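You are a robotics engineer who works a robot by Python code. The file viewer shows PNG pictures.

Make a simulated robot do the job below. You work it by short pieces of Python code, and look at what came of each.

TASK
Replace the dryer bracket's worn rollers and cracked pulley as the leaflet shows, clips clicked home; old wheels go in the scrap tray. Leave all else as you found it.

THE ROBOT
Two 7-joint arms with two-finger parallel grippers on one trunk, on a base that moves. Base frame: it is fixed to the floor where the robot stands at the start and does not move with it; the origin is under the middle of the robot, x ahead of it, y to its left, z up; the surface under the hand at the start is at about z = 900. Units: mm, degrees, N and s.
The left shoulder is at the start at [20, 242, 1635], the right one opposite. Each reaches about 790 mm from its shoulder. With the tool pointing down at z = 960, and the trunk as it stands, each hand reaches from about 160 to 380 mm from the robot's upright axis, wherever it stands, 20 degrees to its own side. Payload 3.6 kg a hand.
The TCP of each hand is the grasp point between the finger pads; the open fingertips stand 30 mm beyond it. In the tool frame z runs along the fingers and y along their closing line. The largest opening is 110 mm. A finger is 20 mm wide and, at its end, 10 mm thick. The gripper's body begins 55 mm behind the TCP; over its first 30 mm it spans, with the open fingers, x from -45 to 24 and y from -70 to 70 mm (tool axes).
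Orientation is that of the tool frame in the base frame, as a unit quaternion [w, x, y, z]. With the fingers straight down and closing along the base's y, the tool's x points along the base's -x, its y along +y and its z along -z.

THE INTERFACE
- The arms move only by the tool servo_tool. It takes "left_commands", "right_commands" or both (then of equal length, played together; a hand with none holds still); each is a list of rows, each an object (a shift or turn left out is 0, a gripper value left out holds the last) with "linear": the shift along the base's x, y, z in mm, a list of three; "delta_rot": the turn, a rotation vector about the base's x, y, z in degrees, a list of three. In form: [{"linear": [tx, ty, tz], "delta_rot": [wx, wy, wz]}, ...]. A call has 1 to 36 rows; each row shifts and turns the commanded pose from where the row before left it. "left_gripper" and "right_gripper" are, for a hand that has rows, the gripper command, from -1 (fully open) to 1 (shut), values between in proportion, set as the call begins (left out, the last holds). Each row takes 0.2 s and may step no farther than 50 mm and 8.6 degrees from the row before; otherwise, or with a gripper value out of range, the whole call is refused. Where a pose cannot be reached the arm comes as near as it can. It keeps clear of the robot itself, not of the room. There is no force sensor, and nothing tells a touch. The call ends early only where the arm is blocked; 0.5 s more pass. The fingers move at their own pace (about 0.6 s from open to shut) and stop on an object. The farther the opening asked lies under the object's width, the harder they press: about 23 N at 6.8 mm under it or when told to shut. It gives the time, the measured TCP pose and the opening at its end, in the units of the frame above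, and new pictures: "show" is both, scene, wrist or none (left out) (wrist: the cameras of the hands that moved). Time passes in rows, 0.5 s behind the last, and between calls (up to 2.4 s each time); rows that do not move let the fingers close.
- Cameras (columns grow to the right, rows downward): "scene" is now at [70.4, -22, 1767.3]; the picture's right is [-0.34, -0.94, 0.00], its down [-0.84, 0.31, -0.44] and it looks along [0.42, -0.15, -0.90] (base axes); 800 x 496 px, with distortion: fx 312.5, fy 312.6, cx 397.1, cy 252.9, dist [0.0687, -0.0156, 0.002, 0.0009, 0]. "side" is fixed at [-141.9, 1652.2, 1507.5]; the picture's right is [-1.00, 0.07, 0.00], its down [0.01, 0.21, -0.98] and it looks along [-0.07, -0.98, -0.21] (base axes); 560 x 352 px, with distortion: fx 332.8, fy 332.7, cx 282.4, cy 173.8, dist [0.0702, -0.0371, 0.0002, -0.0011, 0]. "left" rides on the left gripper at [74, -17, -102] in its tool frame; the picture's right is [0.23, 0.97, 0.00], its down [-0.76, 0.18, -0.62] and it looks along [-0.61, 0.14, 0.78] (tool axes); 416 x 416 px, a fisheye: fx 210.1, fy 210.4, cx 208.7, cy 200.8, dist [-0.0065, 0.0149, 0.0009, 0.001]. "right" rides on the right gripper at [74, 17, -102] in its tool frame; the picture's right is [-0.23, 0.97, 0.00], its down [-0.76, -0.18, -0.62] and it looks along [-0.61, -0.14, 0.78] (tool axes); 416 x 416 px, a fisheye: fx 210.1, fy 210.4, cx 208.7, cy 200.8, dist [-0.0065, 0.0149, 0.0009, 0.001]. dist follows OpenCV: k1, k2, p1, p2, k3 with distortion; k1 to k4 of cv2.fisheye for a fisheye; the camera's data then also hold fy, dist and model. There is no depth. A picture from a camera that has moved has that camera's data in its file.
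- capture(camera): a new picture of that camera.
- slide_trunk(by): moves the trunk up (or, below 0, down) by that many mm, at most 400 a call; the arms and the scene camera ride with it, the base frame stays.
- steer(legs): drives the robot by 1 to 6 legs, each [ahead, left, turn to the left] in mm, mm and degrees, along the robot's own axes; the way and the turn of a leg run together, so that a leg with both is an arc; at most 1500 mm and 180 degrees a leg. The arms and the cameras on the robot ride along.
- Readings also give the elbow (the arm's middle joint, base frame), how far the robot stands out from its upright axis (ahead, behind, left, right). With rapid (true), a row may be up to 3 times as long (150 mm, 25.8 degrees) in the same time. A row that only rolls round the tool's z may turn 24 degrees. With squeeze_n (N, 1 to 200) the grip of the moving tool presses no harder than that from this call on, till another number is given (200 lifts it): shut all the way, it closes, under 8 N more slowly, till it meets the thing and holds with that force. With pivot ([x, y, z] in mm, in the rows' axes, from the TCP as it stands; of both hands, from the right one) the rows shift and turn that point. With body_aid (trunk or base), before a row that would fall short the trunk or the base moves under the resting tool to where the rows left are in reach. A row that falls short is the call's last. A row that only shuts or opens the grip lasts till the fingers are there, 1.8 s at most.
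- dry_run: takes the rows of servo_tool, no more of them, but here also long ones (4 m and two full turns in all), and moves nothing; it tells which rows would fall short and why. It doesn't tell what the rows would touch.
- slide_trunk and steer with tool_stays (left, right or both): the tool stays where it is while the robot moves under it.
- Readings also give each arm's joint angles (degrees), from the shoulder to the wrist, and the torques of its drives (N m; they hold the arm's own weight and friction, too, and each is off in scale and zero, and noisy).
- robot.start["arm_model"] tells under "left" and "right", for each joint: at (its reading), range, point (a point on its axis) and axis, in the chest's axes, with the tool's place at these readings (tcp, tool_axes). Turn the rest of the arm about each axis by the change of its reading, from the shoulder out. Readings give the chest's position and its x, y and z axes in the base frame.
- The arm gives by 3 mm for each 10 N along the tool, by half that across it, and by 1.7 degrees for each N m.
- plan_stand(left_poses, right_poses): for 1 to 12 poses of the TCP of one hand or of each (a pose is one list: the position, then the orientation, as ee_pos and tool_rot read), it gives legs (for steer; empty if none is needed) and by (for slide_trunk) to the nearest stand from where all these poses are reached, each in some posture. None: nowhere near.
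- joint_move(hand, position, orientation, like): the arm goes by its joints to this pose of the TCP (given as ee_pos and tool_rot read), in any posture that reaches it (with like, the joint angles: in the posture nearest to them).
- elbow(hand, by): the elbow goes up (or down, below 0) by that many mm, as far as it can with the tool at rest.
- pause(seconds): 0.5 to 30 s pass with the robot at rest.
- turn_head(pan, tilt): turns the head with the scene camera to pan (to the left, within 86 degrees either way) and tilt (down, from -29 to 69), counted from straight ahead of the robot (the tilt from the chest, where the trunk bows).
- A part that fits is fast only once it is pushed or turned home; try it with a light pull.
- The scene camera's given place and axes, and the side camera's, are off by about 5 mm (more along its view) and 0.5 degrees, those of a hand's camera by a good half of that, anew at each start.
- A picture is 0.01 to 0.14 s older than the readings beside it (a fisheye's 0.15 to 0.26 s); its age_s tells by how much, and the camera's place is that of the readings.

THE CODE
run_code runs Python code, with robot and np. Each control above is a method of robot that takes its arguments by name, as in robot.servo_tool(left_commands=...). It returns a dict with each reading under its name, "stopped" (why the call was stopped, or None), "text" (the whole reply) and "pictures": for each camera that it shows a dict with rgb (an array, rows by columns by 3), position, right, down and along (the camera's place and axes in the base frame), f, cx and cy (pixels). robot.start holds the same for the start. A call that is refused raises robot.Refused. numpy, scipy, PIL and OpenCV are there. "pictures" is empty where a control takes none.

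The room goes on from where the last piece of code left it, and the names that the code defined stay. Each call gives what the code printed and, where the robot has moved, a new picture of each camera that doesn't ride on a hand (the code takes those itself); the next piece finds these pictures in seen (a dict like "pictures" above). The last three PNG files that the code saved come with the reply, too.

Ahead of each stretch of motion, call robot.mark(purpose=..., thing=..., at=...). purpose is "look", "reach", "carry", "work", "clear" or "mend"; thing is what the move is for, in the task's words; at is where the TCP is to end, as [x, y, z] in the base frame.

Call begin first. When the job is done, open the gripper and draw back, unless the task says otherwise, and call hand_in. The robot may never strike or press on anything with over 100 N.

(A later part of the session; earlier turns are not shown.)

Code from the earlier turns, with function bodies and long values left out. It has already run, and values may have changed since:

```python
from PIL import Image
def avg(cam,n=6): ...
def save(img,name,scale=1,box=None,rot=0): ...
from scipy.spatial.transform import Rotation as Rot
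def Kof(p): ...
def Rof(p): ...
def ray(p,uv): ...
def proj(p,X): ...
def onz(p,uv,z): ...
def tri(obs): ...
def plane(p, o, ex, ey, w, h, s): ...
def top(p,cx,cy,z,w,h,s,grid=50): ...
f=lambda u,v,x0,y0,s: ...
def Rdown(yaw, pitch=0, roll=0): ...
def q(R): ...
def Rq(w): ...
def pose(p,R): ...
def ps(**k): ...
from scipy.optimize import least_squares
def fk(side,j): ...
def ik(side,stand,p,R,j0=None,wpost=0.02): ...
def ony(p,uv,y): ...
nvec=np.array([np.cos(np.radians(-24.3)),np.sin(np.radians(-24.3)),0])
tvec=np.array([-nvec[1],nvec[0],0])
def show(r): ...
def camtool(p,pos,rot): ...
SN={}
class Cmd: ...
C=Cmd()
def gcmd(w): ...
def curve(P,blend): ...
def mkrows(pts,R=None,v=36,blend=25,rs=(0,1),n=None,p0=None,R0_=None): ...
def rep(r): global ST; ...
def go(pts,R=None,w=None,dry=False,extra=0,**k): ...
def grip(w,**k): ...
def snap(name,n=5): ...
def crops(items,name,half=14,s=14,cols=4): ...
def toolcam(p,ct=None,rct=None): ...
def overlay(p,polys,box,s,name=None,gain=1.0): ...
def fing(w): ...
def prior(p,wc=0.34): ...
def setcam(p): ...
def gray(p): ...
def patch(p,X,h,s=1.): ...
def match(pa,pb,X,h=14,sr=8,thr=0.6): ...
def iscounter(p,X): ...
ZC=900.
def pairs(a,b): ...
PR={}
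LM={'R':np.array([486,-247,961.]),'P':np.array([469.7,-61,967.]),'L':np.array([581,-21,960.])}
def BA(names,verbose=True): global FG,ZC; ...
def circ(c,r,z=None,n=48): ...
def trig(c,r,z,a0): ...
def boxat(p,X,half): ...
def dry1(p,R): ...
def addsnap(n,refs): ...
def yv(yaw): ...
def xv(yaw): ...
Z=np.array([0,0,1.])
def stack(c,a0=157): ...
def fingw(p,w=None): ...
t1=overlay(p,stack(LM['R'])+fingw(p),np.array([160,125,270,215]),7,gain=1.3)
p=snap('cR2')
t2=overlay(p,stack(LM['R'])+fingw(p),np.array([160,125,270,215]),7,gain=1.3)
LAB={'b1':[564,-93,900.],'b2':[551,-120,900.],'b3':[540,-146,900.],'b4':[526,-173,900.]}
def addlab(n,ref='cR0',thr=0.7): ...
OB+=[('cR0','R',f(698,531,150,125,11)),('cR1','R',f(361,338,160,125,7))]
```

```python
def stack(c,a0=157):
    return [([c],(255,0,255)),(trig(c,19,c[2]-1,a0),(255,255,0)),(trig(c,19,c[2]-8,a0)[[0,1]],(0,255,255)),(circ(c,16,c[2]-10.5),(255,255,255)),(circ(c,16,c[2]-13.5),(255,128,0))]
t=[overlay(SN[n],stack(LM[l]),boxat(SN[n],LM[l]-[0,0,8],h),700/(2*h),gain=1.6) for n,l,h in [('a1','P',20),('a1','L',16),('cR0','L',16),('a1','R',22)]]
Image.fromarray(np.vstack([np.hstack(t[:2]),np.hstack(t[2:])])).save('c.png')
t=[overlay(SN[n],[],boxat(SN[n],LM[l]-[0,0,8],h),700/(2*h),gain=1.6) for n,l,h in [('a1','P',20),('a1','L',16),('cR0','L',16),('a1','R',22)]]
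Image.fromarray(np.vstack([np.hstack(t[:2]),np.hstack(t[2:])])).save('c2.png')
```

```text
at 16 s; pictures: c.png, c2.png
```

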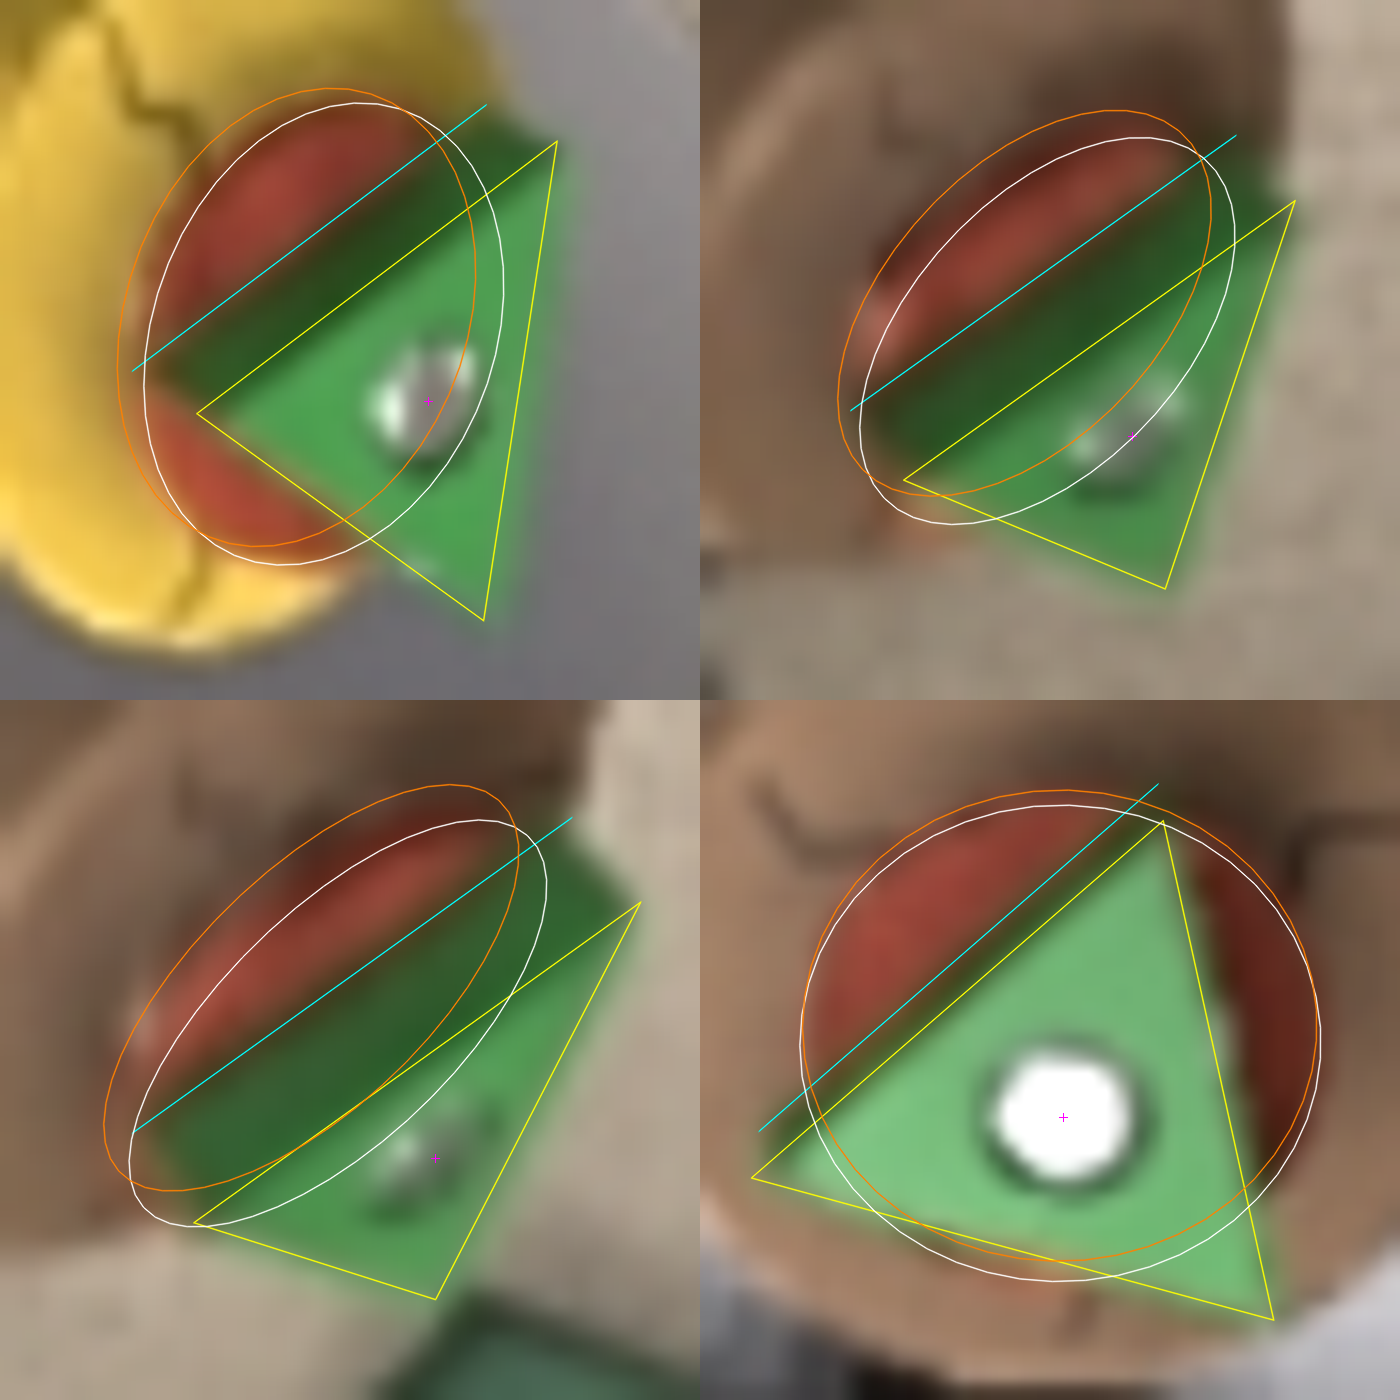

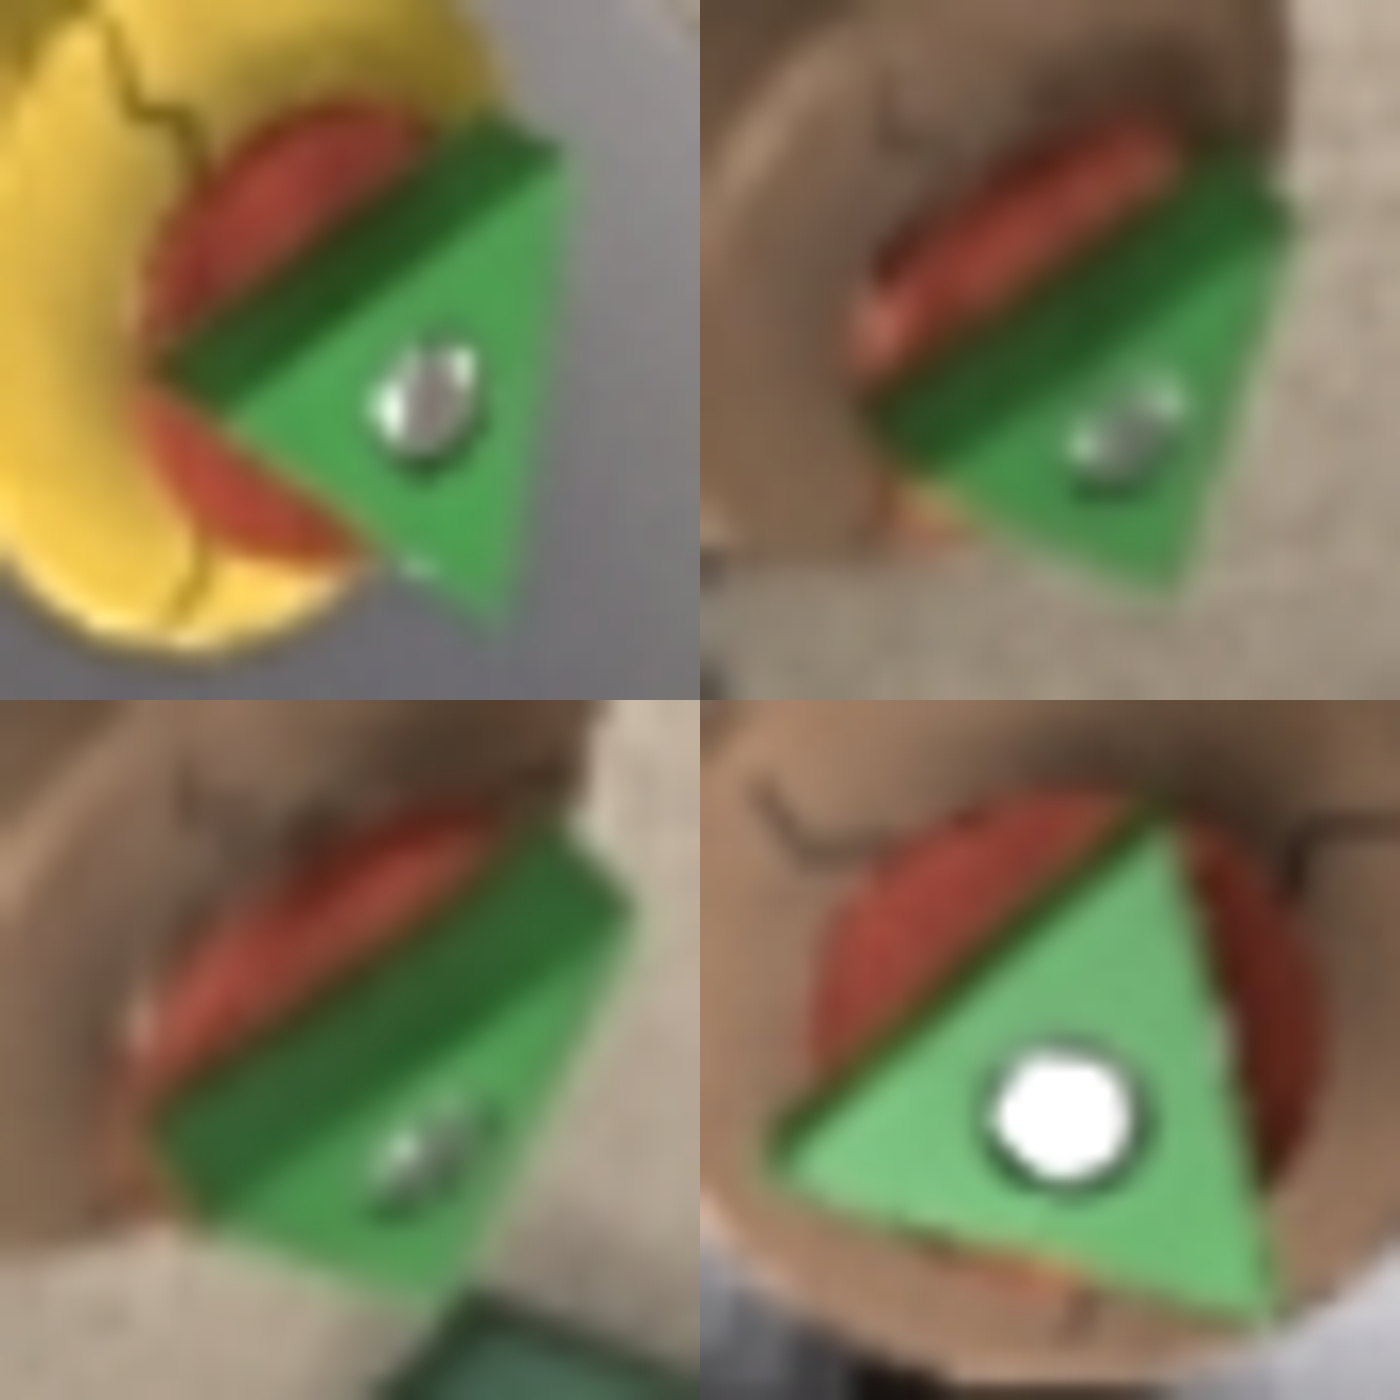

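```python
REFS=['R0','R1','a2','cR0']
def nt(n_,t_,z): return nvec*n_+tvec*t_+Z*z
def loc(n,refs=None,lab=True,wc=0.2,sp=0.8,quiet=False):
    p=SN[n]
    if 'pos0' not in p: p['pos0']=p['position'].copy(); p['R0']=Rof(p).copy()
    T0,Q0=prior(p,wc); p['T'],p['TR']=T0,Q0; setcam(p)
    for it in range(2):
        Xs=[];uv=[];sg=[]
        for a in (refs or REFS):
            if a==n: continue
            pr=pairs(a,n); PR[a,n]=pr
            for m in pr: Xs.append(onz(SN[a],m[0],ZC)[0]); uv.append(m[1]); sg.append(0.5*max(1,np.sqrt(len(pr)/15)))
        nc=len(Xs); o=addlab(n) if lab else []
        for _,l,u in o: Xs.append(LM[l]); uv.append(u); sg.append(0.2)
        if not Xs: break
        Xs=np.array(Xs);uv=np.array(uv);sg=np.array(sg)
        def res(x):
            p['T']=T0+x[:3]; p['TR']=Rot.from_rotvec(np.radians(x[3:]))*Q0; setcam(p)
            d=ray(p,uv); Y=p['position']+d*((Xs[:,2]-p['position'][2])/d[:,2])[:,None]
            e=((Y-Xs)[:,:2]/sg[:,None]).ravel()
            return np.r_[x[:3]/sp,x[3:]/0.15,e/np.sqrt(np.sqrt(1+e*e))]
        s=least_squares(res,np.zeros(6)); r=res(s.x)
    p['lab']=o
    if not quiet:
        with np.printoptions(precision=2):
            print('   loc',n,'T',p['T'],'-cmd',p['T']-p['cmd'],'rot',np.degrees((p['TR']*p['cmdR'].inv()).as_rotvec()),'n',nc,len(o),'rms %.2f'%(np.sqrt(np.mean(r[6:]**2)) if len(Xs) else 0))
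    return p
def look(n,**k): snap(n); return loc(n,**k)
def tool(p,X): return p['TR'].inv().apply(np.array(X)-p['T'])
def world(p,X): return p['T']+p['TR'].apply(np.array(X,float))
HB=np.array([160,125,270,215])
PK={'cR':nt(565,-150,929),'cP':nt(565,-290,929),'cL':nt(565,-220,929)}
def mark(pu,th,at): robot.mark(purpose=pu,thing=th,at=[round(float(x),1) for x in at])
g=PK['cR']; mark('carry','clip of the right roller',g)
go([C.p+Z*22,g*[1,1,0]+Z*1000,g+Z*6],blend=[14,45],v=30)
go([g],n=3)
p=look('cRp'); overlay(p,fingw(p),HB,8,'c.png',gain=1.3); save(p['rgb'],'r.png',3)
```

```text
t 18.6 stop None pos [452.4, -368.4, 935.2] cmd [ 453.2 -369.2  935. ] roterr [-0.   0.2 -0. ] w 27.8 chest [-1.2, -50.4, 1310.6]
   j [9.9, 75.7, -29.8, 105.7, 94.3, -86.2, 62.0] elb [239.1, -538.2, 1224.3] tq [7.88, 12.83, 5.78, 2.36, -0.16, 0.03, 0.03]
t 19.4 stop None pos [452.4, -369.4, 929.8] cmd [ 453.2 -369.2  929. ] roterr [-0.   0.1 -0. ] w 27.8 chest [-2.2, -49.0, 1309.2]
   j [9.8, 75.1, -30.0, 105.2, 93.6, -85.9, 61.7] elb [236.2, -534.6, 1220.4] tq [7.77, 11.87, 5.63, 1.9, -0.18, 0.1, 0.06]
   snap cRp cam in tool [  74.3   16.9 -102.4] tcp by cam [ 452.3 -368.8  928.9]
   loc cRp T [ 453.03 -369.46  929.48] -cmd [-0.18 -0.25  0.48] rot [-0.02  0.   -0.04] n 97 0 rms 0.10
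at 19 s; pictures: scene, side, c.png, r.png
```

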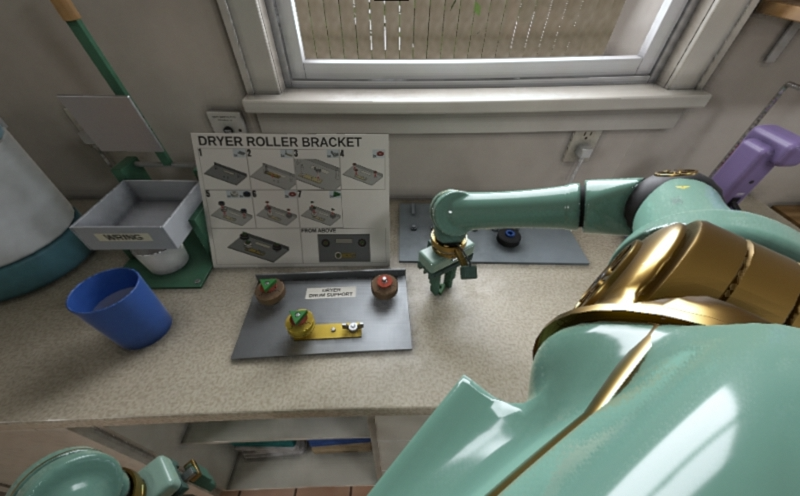

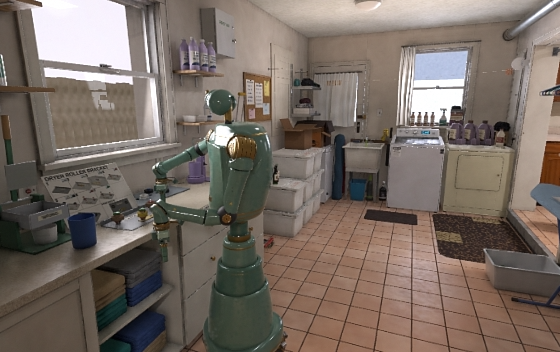

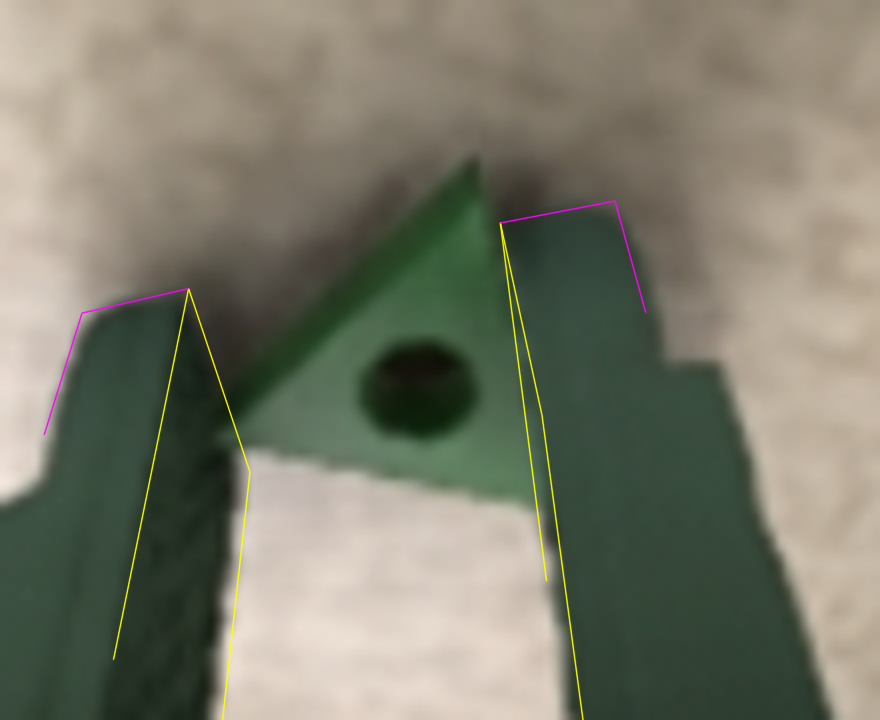

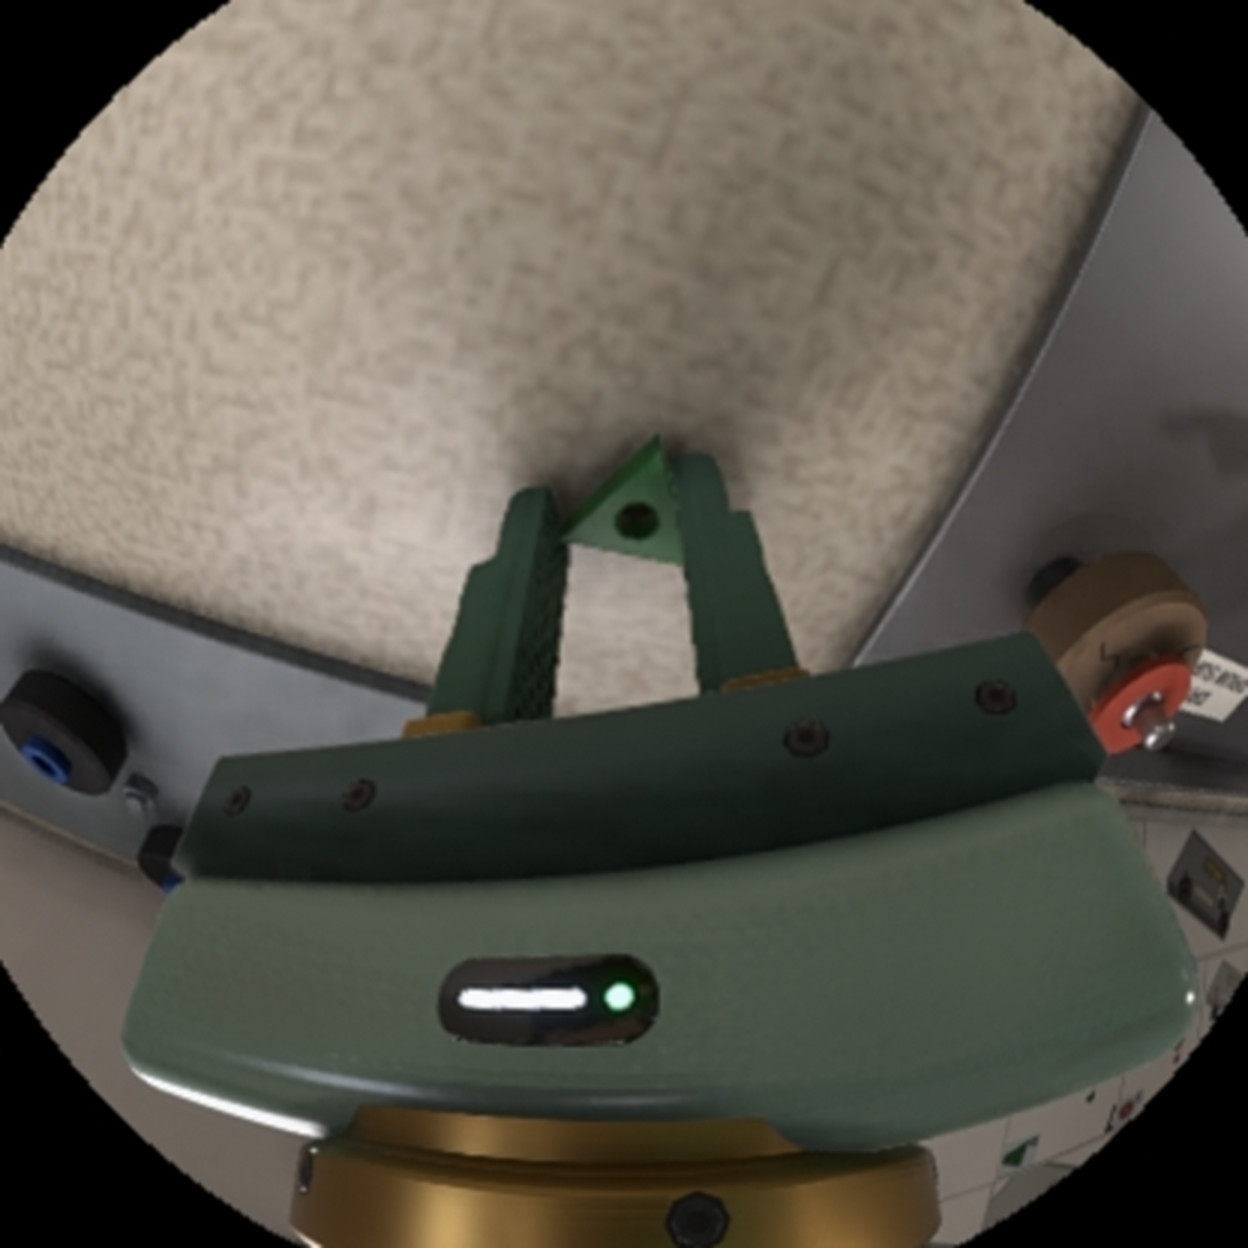

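```python
mark('clear','clip of the right roller',C.p+Z*20)
grip(44); p=look('cRq')
t1=overlay(SN['cRp'],[],HB,6,gain=1.3); t2=overlay(p,fingw(p),HB,6,gain=1.3)
g=LM['R']*[1,1,0]+Z*981; mark('reach','washer of the right roller',g)
go([C.p*[1,1,0]+Z*1015,g+Z*34,g+Z*20],blend=[40,10],v=30,w=46)
p=look('wR0')
def wstack(c): return [([c],(255,0,255)),(circ(c,16,c[2]-10),(255,255,255)),(circ(c,16,c[2]-12.5),(255,255,0)),(circ(c,28,c[2]-19),(255,128,0)),(circ(c,5,c[2]-1),(0,255,255))]
t3=overlay(p,wstack(LM['R'])+fingw(p),HB-[0,15,0,15],6,gain=1.3)
pp=SN['cRq']; t4=overlay(pp,wstack(LM['R']),np.array([340,180,416,256]),540/76,gain=1.3); t4=np.pad(t4,((0,540-t4.shape[0]),(0,660-t4.shape[1]),(0,0)))
Image.fromarray(np.vstack([np.hstack([t1,t2]),np.hstack([t3,t4])])).save('c.png')
```

```text
t 20.0 stop None pos [452.3, -369.4, 929.8] cmd [ 453.2 -369.2  929. ] roterr [-0.   0.1 -0. ] w 43.5 chest [-1.7, -49.1, 1309.2]
   j [9.7, 75.2, -30.0, 105.3, 93.6, -85.8, 61.8] elb [236.2, -534.6, 1220.4] tq [7.35, 11.61, 5.31, 1.76, -0.33, -0.26, -0.02]
   snap cRq cam in tool [  74.3   16.9 -102.4] tcp by cam [ 452.2 -368.8  928.9]
   loc cRq T [ 452.93 -369.19  929.47] -cmd [-0.28  0.02  0.47] rot [-0.04 -0.01 -0.03] n 97 0 rms 0.09
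t 22.2 stop None pos [484.3, -243.3, 1000.2] cmd [ 485.4 -243.4 1001. ] roterr [-0.   0.2 -0. ] w 46.1 chest [-1.2, -51.4, 1309.7]
   j [36.0, 57.0, -37.7, 107.5, 104.9, -120.6, 89.7] elb [298.2, -469.3, 1166.7] tq [11.42, 8.09, 6.29, 3.56, -0.17, 0.04, -0.04]
   snap wR0 cam in tool [  74.1   16.  -102.9] tcp by cam [ 484.5 -243.6  999.8]
   loc wR0 T [ 485.51 -243.06 1000.74] -cmd [ 0.06  0.33 -0.26] rot [-0.08  0.   -0.01] n 104 4 rms 0.15
at 22 s; pictures: scene, side, c.png
```

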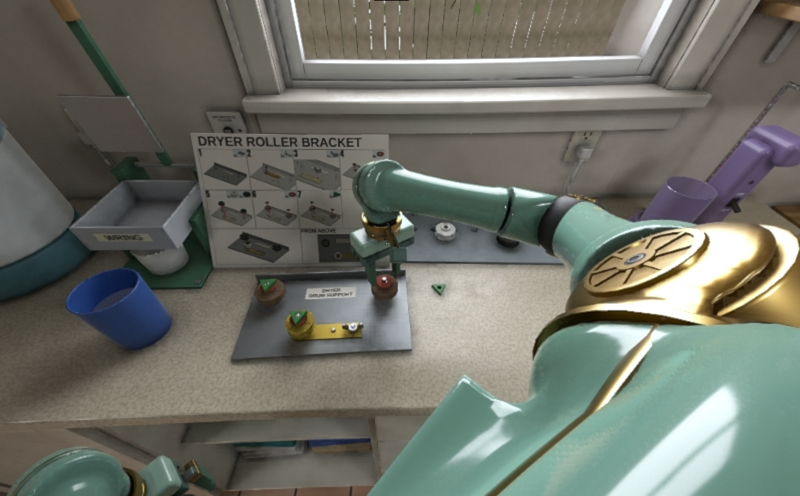

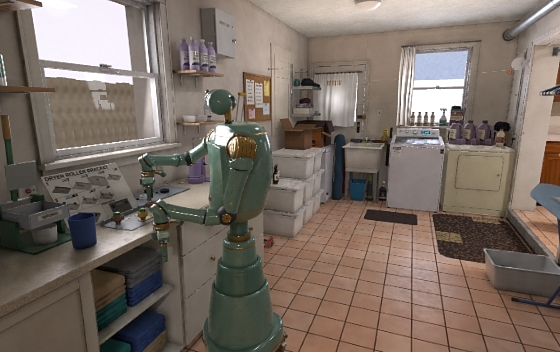

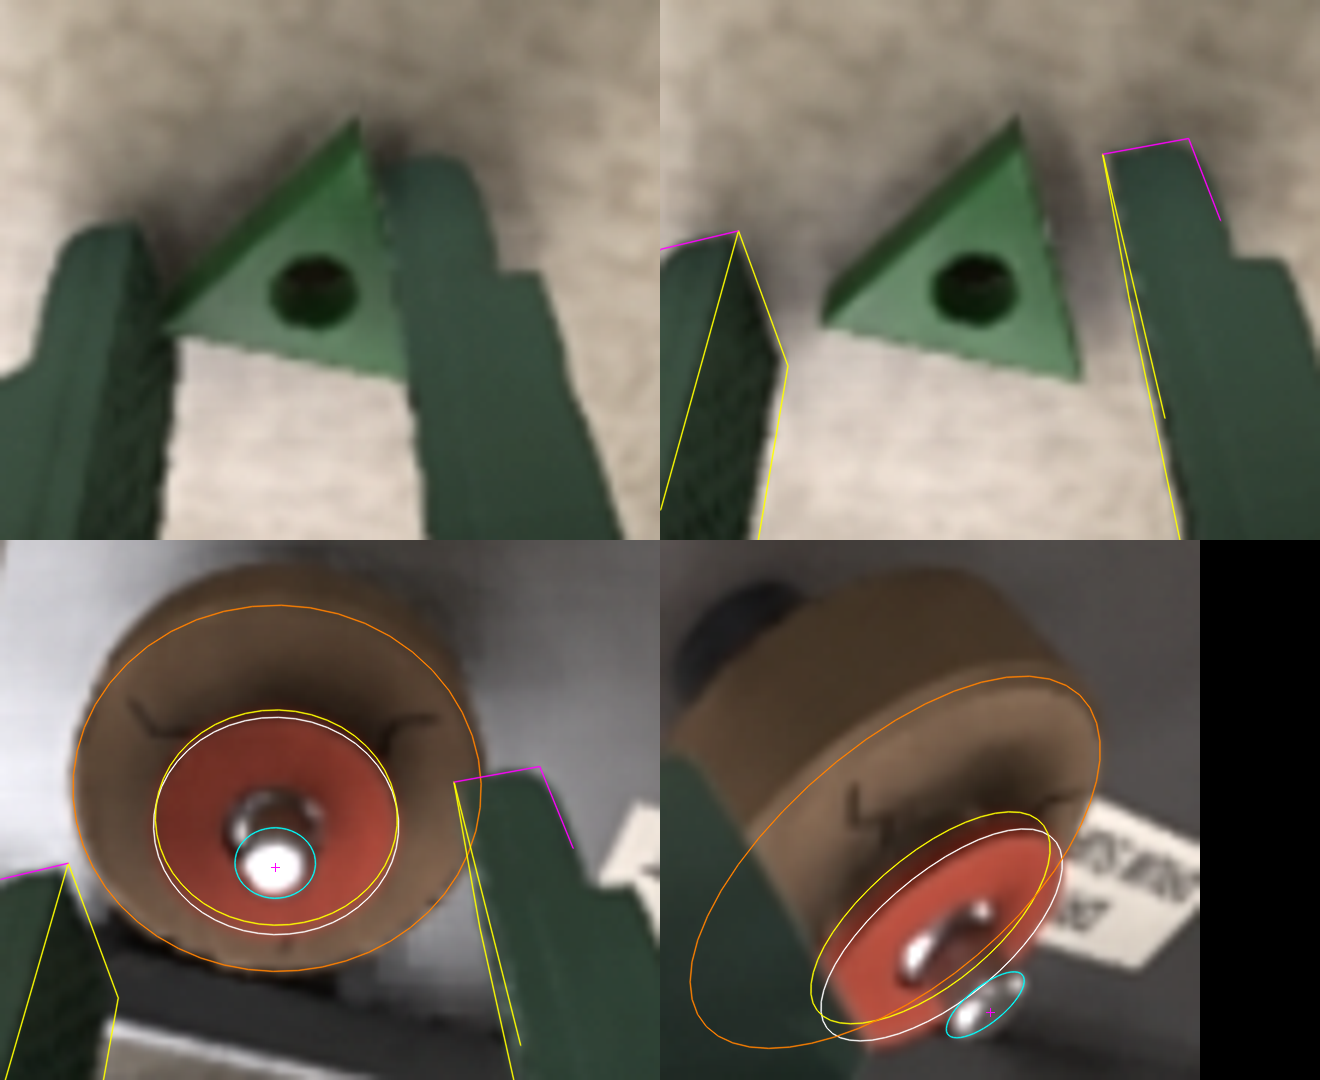

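```python
def wstack(c): return [([c],(255,0,255)),(circ(c,16,c[2]-9.5),(255,255,255)),(circ(c,4.5,c[2]-.5),(0,255,255))]
g=LM['R']*[1,1,0]+Z*981.2
go([g],v=12); grip(0); p=look('wR1'); t1=overlay(p,wstack(LM['R'])+fingw(p),HB,6,gain=1.3)
PK.update({'wR':nt(495,-150,927.6),'wP':nt(495,-220,927.6),'wL':nt(495,-290,927.6),'cP':nt(565,-220,929),'cL':nt(565,-290,929)})
mark('carry','washer of the right roller',PK['wR'])
go([C.p+Z*22],v=10); p=look('wR2'); t2=overlay(p,fingw(p),HB,6,gain=1.3)
Image.fromarray(np.hstack([t1,t2])).save('c.png')
```

```text
t 23.4 stop None pos [484.4, -243.9, 981.1] cmd [ 485.4 -243.4  981.2] roterr [-0.   0.1 -0. ] w 46.1 chest [-1.2, -51.2, 1309.7]
   j [33.5, 55.9, -37.4, 105.9, 101.0, -117.7, 86.9] elb [294.0, -463.3, 1154.9] tq [12.09, 8.22, 6.02, 3.87, -0.04, -0.02, -0.02]
t 23.9 stop None pos [485.3, -243.3, 982.1] cmd [ 485.4 -243.4  981.2] roterr [ 0.1  0.1 -0. ] w 31.2 chest [-1.2, -51.1, 1309.7]
   j [33.6, 55.9, -37.4, 105.9, 101.0, -117.7, 87.0] elb [296.4, -460.0, 1156.9] tq [11.56, 8.22, 5.26, 3.1, -0.02, -0.27, 0.02]
   snap wR1 cam in tool [  75.2   17.2 -101. ] tcp by cam [ 484.3 -242.5  979.8]
   loc wR1 T [ 485.06 -243.56  981.01] -cmd [-0.38 -0.17 -0.19] rot [ 0.09 -0.01 -0.01] n 88 4 rms 0.13
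t 24.9 stop None pos [485.4, -242.3, 1002.7] cmd [ 485.4 -243.4 1003.2] roterr [-0.   0.2 -0. ] w 31.2 chest [-1.1, -51.1, 1309.7]
   j [36.5, 57.5, -38.3, 107.5, 105.3, -120.2, 89.6] elb [298.0, -466.8, 1170.0] tq [11.67, 6.91, 5.94, 3.05, -0.09, -0.03, -0.04]
   snap wR2 cam in tool [  75.1   14.8 -102.2] tcp by cam [ 484.8 -243.9 1001.6]
   loc wR2 T [ 484.99 -244.18  999.63] -cmd [-0.46 -0.79 -3.57] rot [ 0.04 -0.01 -0.02] n 105 4 rms 0.16
at 25 s; pictures: scene, side, c.png
```

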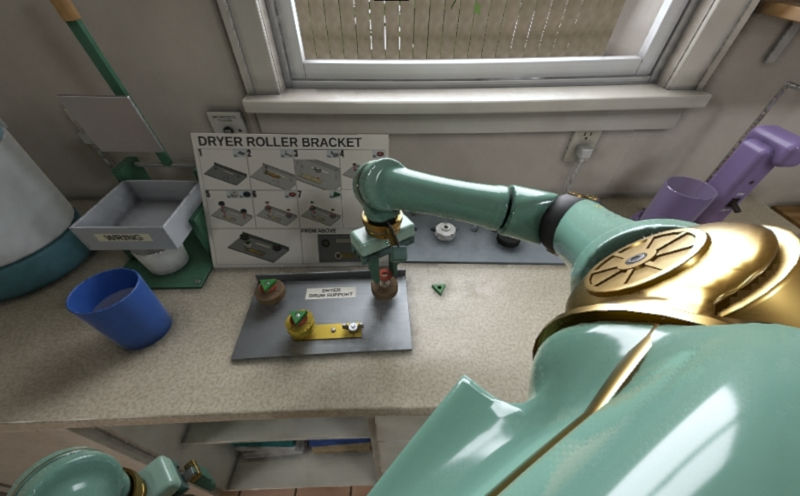

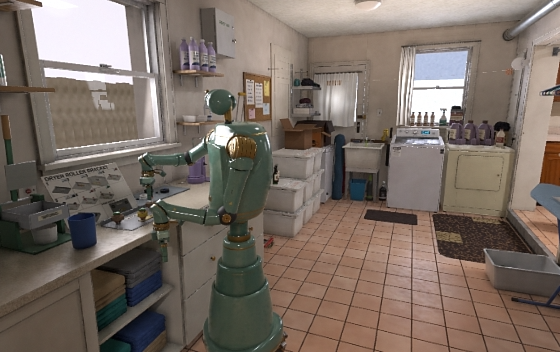

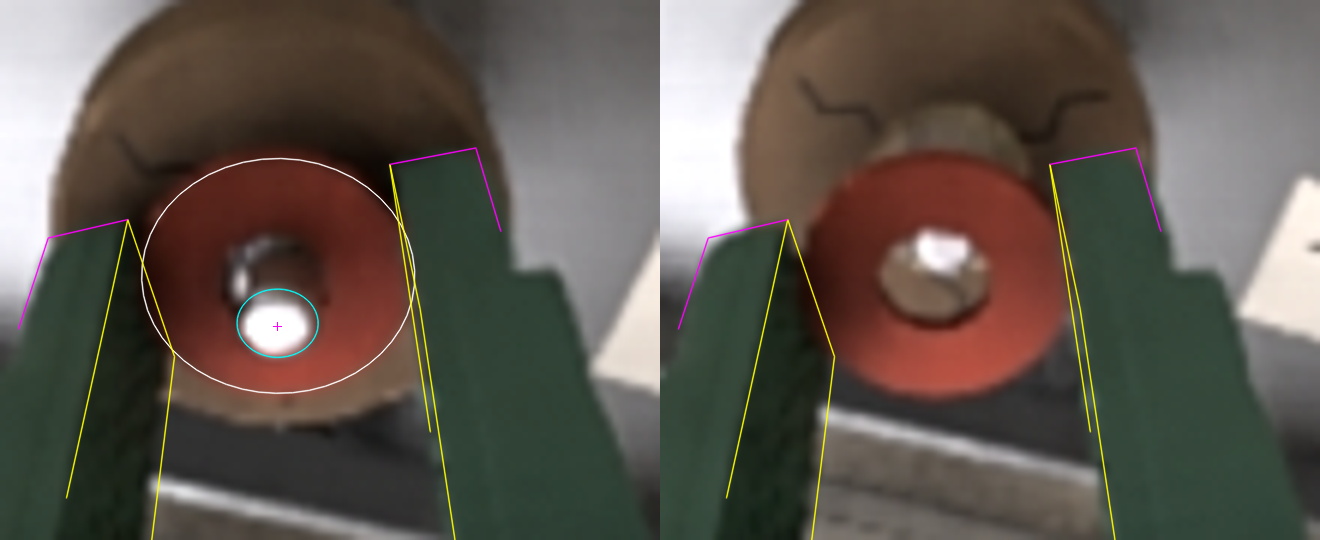

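```python
p=look('wR3'); print(p['age_s'])
g=PK['wR']
go([C.p+Z*6+(g-C.p)*[.2,.2,0],g*[1,1,0]+Z*1003,g+Z*6],blend=[10,45],v=30)
go([g],n=3,extra=1)
p=look('wRp',lab=False); t1=overlay(p,fingw(p),HB,6,gain=1.3)
Image.fromarray(t1).save('c.png')
```

```text
snap wR3 cam in tool [  75.1   14.8 -102.2] tcp by cam [ 484.8 -243.9 1001.6]
   loc wR3 T [ 484.99 -244.17  999.62] -cmd [-0.46 -0.78 -3.58] rot [ 0.04 -0.01 -0.02] n 104 4 rms 0.15
0.204
t 27.0 stop None pos [387.8, -341.3, 933.5] cmd [ 389.4 -340.4  933.6] roterr [-0.   0.2 -0. ] w 31.2 chest [-1.2, -49.8, 1310.3]
   j [2.4, 81.4, -31.7, 120.4, 87.0, -79.5, 74.0] elb [227.9, -549.5, 1245.6] tq [7.15, 11.86, 5.75, 2.68, -0.02, 0.05, -0.05]
t 27.9 stop None pos [388.8, -340.1, 929.8] cmd [ 389.4 -340.4  927.6] roterr [-0.   0.1 -0. ] w 31.2 chest [-1.7, -49.7, 1310.4]
   j [2.4, 80.8, -31.9, 119.8, 86.5, -79.6, 73.7] elb [227.3, -549.5, 1241.8] tq [5.45, 10.16, 3.78, 2.69, 0.13, 0.11, 0.07]
   snap wRp cam in tool [  73.1   15.5 -102.7] tcp by cam [ 390.1 -340.7  929.1]
   loc wRp T [ 390.09 -341.23  929.48] -cmd [ 0.67 -0.82  1.88] rot [-0.03 -0.05 -0.04] n 94 0 rms 0.15
at 28 s; pictures: scene, side, c.png
```

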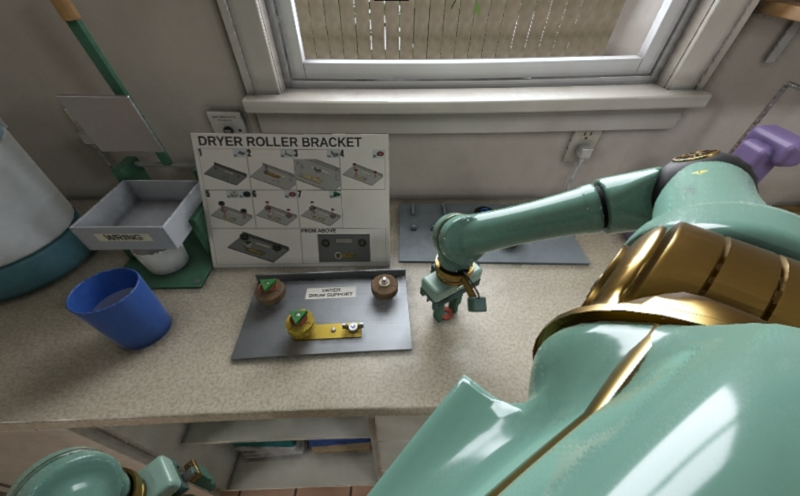

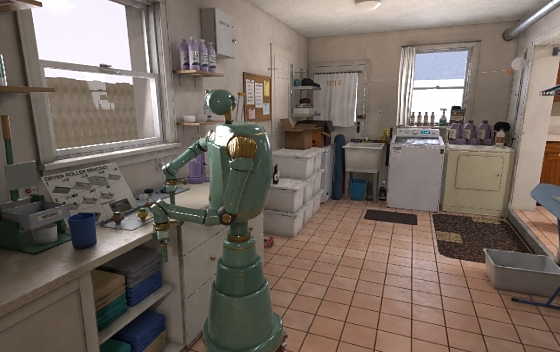

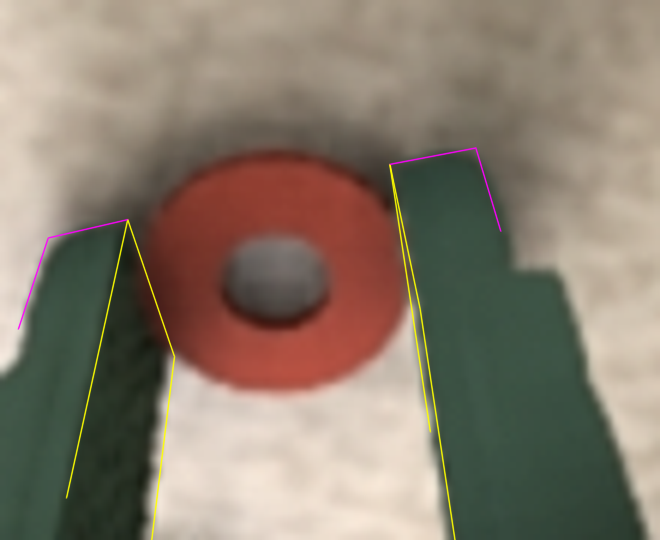

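```python
mark('clear','washer of the right roller',C.p+Z*20)
go([C.p+Z*2.4],w=44,n=1,extra=2)
p=look('wRq',lab=False); t2=overlay(p,fingw(p),HB,6,gain=1.3)
gP=LM['P']-3.9*yv(7)+Z*24.0; mark('reach','clip of the pulley',gP)
go([C.p*[1,1,0]+Z*1025,gP*[1,1,0]+Z*1035,gP+Z*20],blend=[60,15],v=38,extra=1)
p=look('cP0')
t3=overlay(p,stack(LM['P'])+fingw(p),HB-[0,15,0,15],6,gain=1.3)
Image.fromarray(np.vstack([np.hstack([t1,t2]),np.hstack([t3,t3*0])])).save('c.png'); save(p['rgb'],'r.png',3)
```

```text
t 28.6 stop None pos [388.5, -341.6, 930.6] cmd [ 389.4 -340.4  930. ] roterr [-0.   0.1 -0. ] w 43.9 chest [-1.3, -49.7, 1310.3]
   j [2.1, 81.1, -31.9, 120.1, 86.3, -79.2, 73.8] elb [232.1, -549.5, 1246.9] tq [5.89, 11.39, 4.94, 2.35, -0.01, 0.03, -0.03]
   snap wRq cam in tool [  73.8   17.2 -101.5] tcp by cam [ 388.9 -340.6  928.7]
   loc wRq T [ 389.19 -341.49  929.5 ] -cmd [-0.23 -1.08 -0.5 ] rot [ 0.   -0.01 -0.02] n 87 0 rms 0.12
t 31.6 stop None pos [468.2, -64.9, 1012.7] cmd [ 469.9  -64.1 1013.1] roterr [-0.1  0.2 -0. ] w 44.1 chest [-1.2, -49.6, 1310.7]
   j [52.2, 31.0, -52.3, 99.1, 107.1, -135.0, 115.3] elb [358.8, -327.5, 1139.3] tq [15.3, 2.25, 5.76, 4.23, -0.15, 0.05, -0.04]
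   snap cP0 cam in tool [  73.1   16.1 -103.4] tcp by cam [ 469.4  -65.  1012.8]
   loc cP0 T [ 469.05  -65.44 1013.7 ] -cmd [-0.81 -1.32  0.58] rot [-0.18  0.05 -0.04] n 64 1 rms 0.21
at 32 s; pictures: scene, side, c.png, r.png
```

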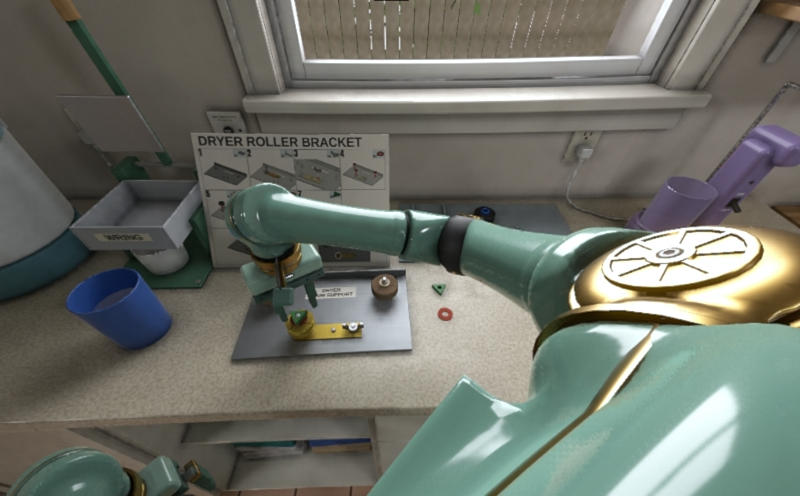

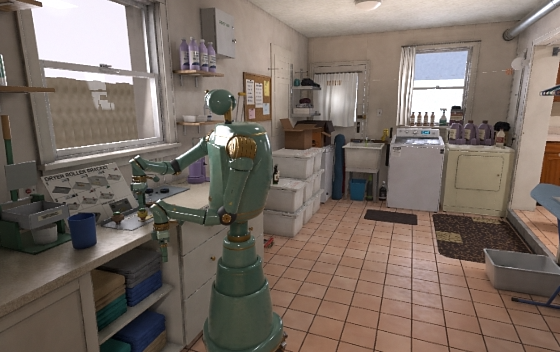

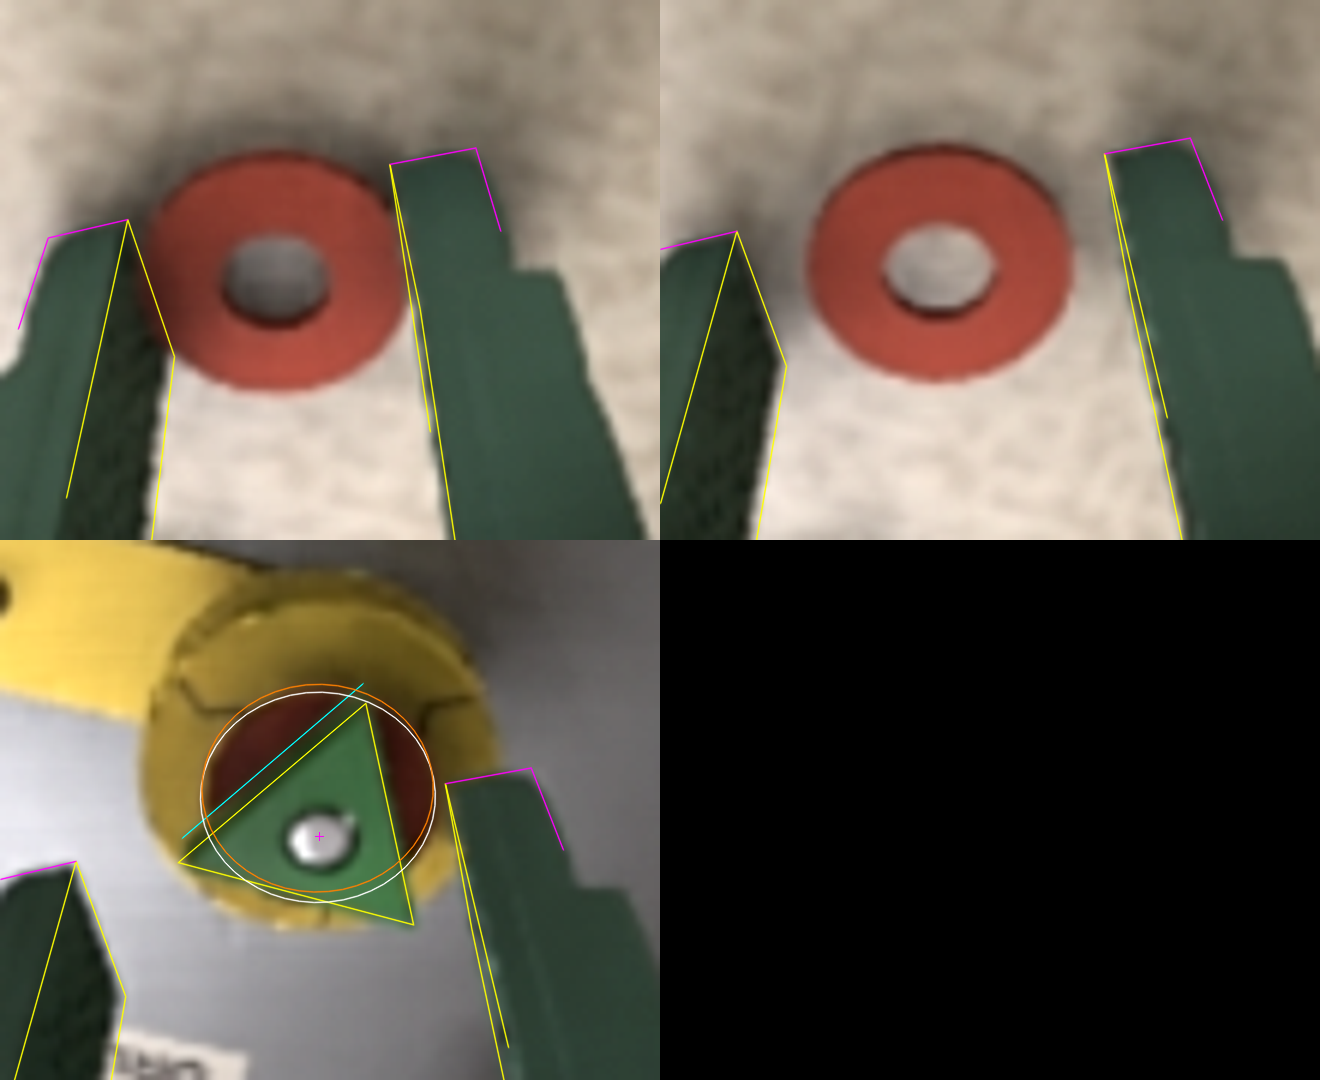

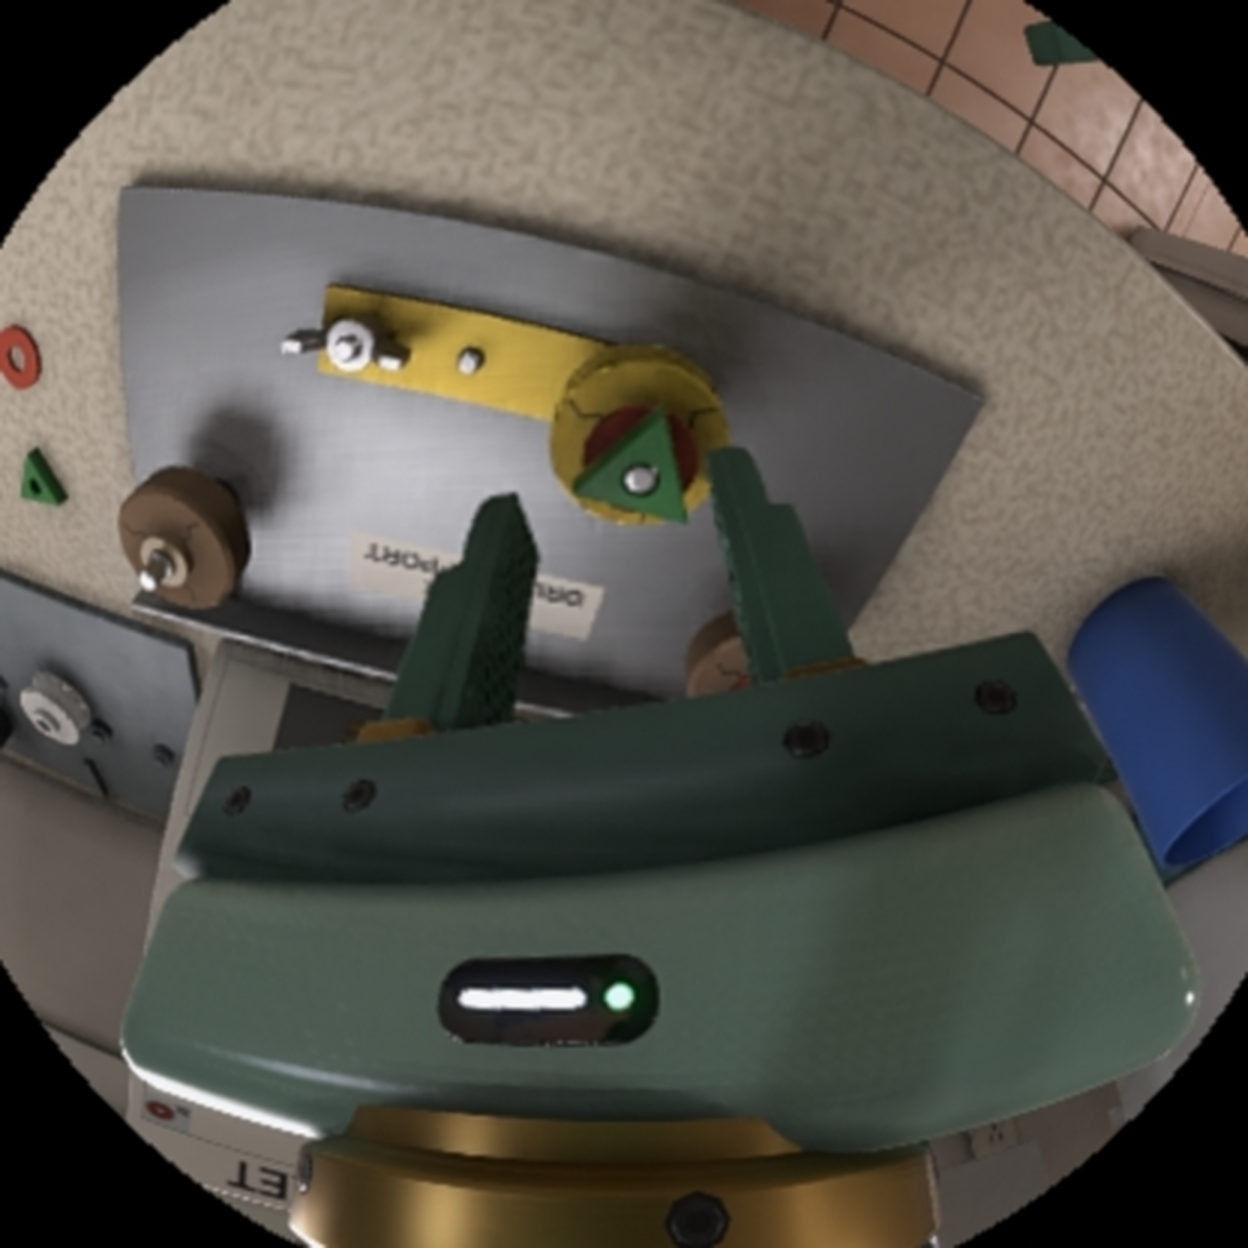

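```python
OB.append(('cP0','P',f(321,838-540,160,110,6)))
go([gP+[0.5,0.9,0]],v=12); grip(0)
p=look('cP1'); t1=overlay(p,stack(LM['P'])+fingw(p),HB,6,gain=1.3)
mark('work','clip of the pulley',C.p+Z*22)
go([C.p+Z*22],n=7)
p=look('cP2'); t2=overlay(p,fingw(p),HB,6,gain=1.3)
Image.fromarray(np.hstack([t1,t2])).save('c.png')
```

```text
t 32.6 stop None pos [469.4, -62.8, 992.9] cmd [470.4 -63.2 993.1] roterr [-0.   0.1 -0. ] w 44.1 chest [-1.1, -50.3, 1310.2]
   j [48.8, 29.2, -50.4, 97.3, 102.0, -133.4, 111.8] elb [350.5, -318.7, 1123.6] tq [15.18, 1.92, 5.44, 4.74, -0.12, 0.05, 0.07]
t 33.2 stop None pos [469.6, -63.1, 993.3] cmd [470.4 -63.2 993.1] roterr [-0.1  0.1 -0. ] w 27.4 chest [-1.2, -50.5, 1310.2]
   j [48.9, 29.3, -50.5, 97.3, 102.1, -133.5, 111.9] elb [348.9, -320.8, 1124.2] tq [15.68, 1.69, 5.02, 4.67, 0.24, 0.25, -0.04]
   snap cP1 cam in tool [  73.3   16.1 -101.6] tcp by cam [470.6 -63.1 991.6]
   loc cP1 T [469.94 -64.04 992.43] -cmd [-0.41 -0.82 -0.69] rot [-0.04  0.04 -0.06] n 47 0 rms 0.16
t 34.8 stop None pos [469.5, -63.3, 1015.6] cmd [ 470.4  -63.2 1015.1] roterr [-0.   0.1 -0. ] w 27.4 chest [-1.2, -50.3, 1310.2]
   j [52.4, 30.6, -52.3, 98.9, 107.3, -135.3, 115.6] elb [359.2, -321.7, 1140.0] tq [16.09, 1.8, 5.56, 3.77, 0.01, -0.01, 0.0]
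   snap cP2 cam in tool [  74.    15.4 -101.3] tcp by cam [ 469.9  -64.1 1013.5]
   loc cP2 T [ 470.51  -62.88 1012.74] -cmd [ 0.16  0.35 -2.38] rot [-0.02 -0.03 -0.03] n 60 1 rms 0.23
at 35 s; pictures: scene, side, c.png
```

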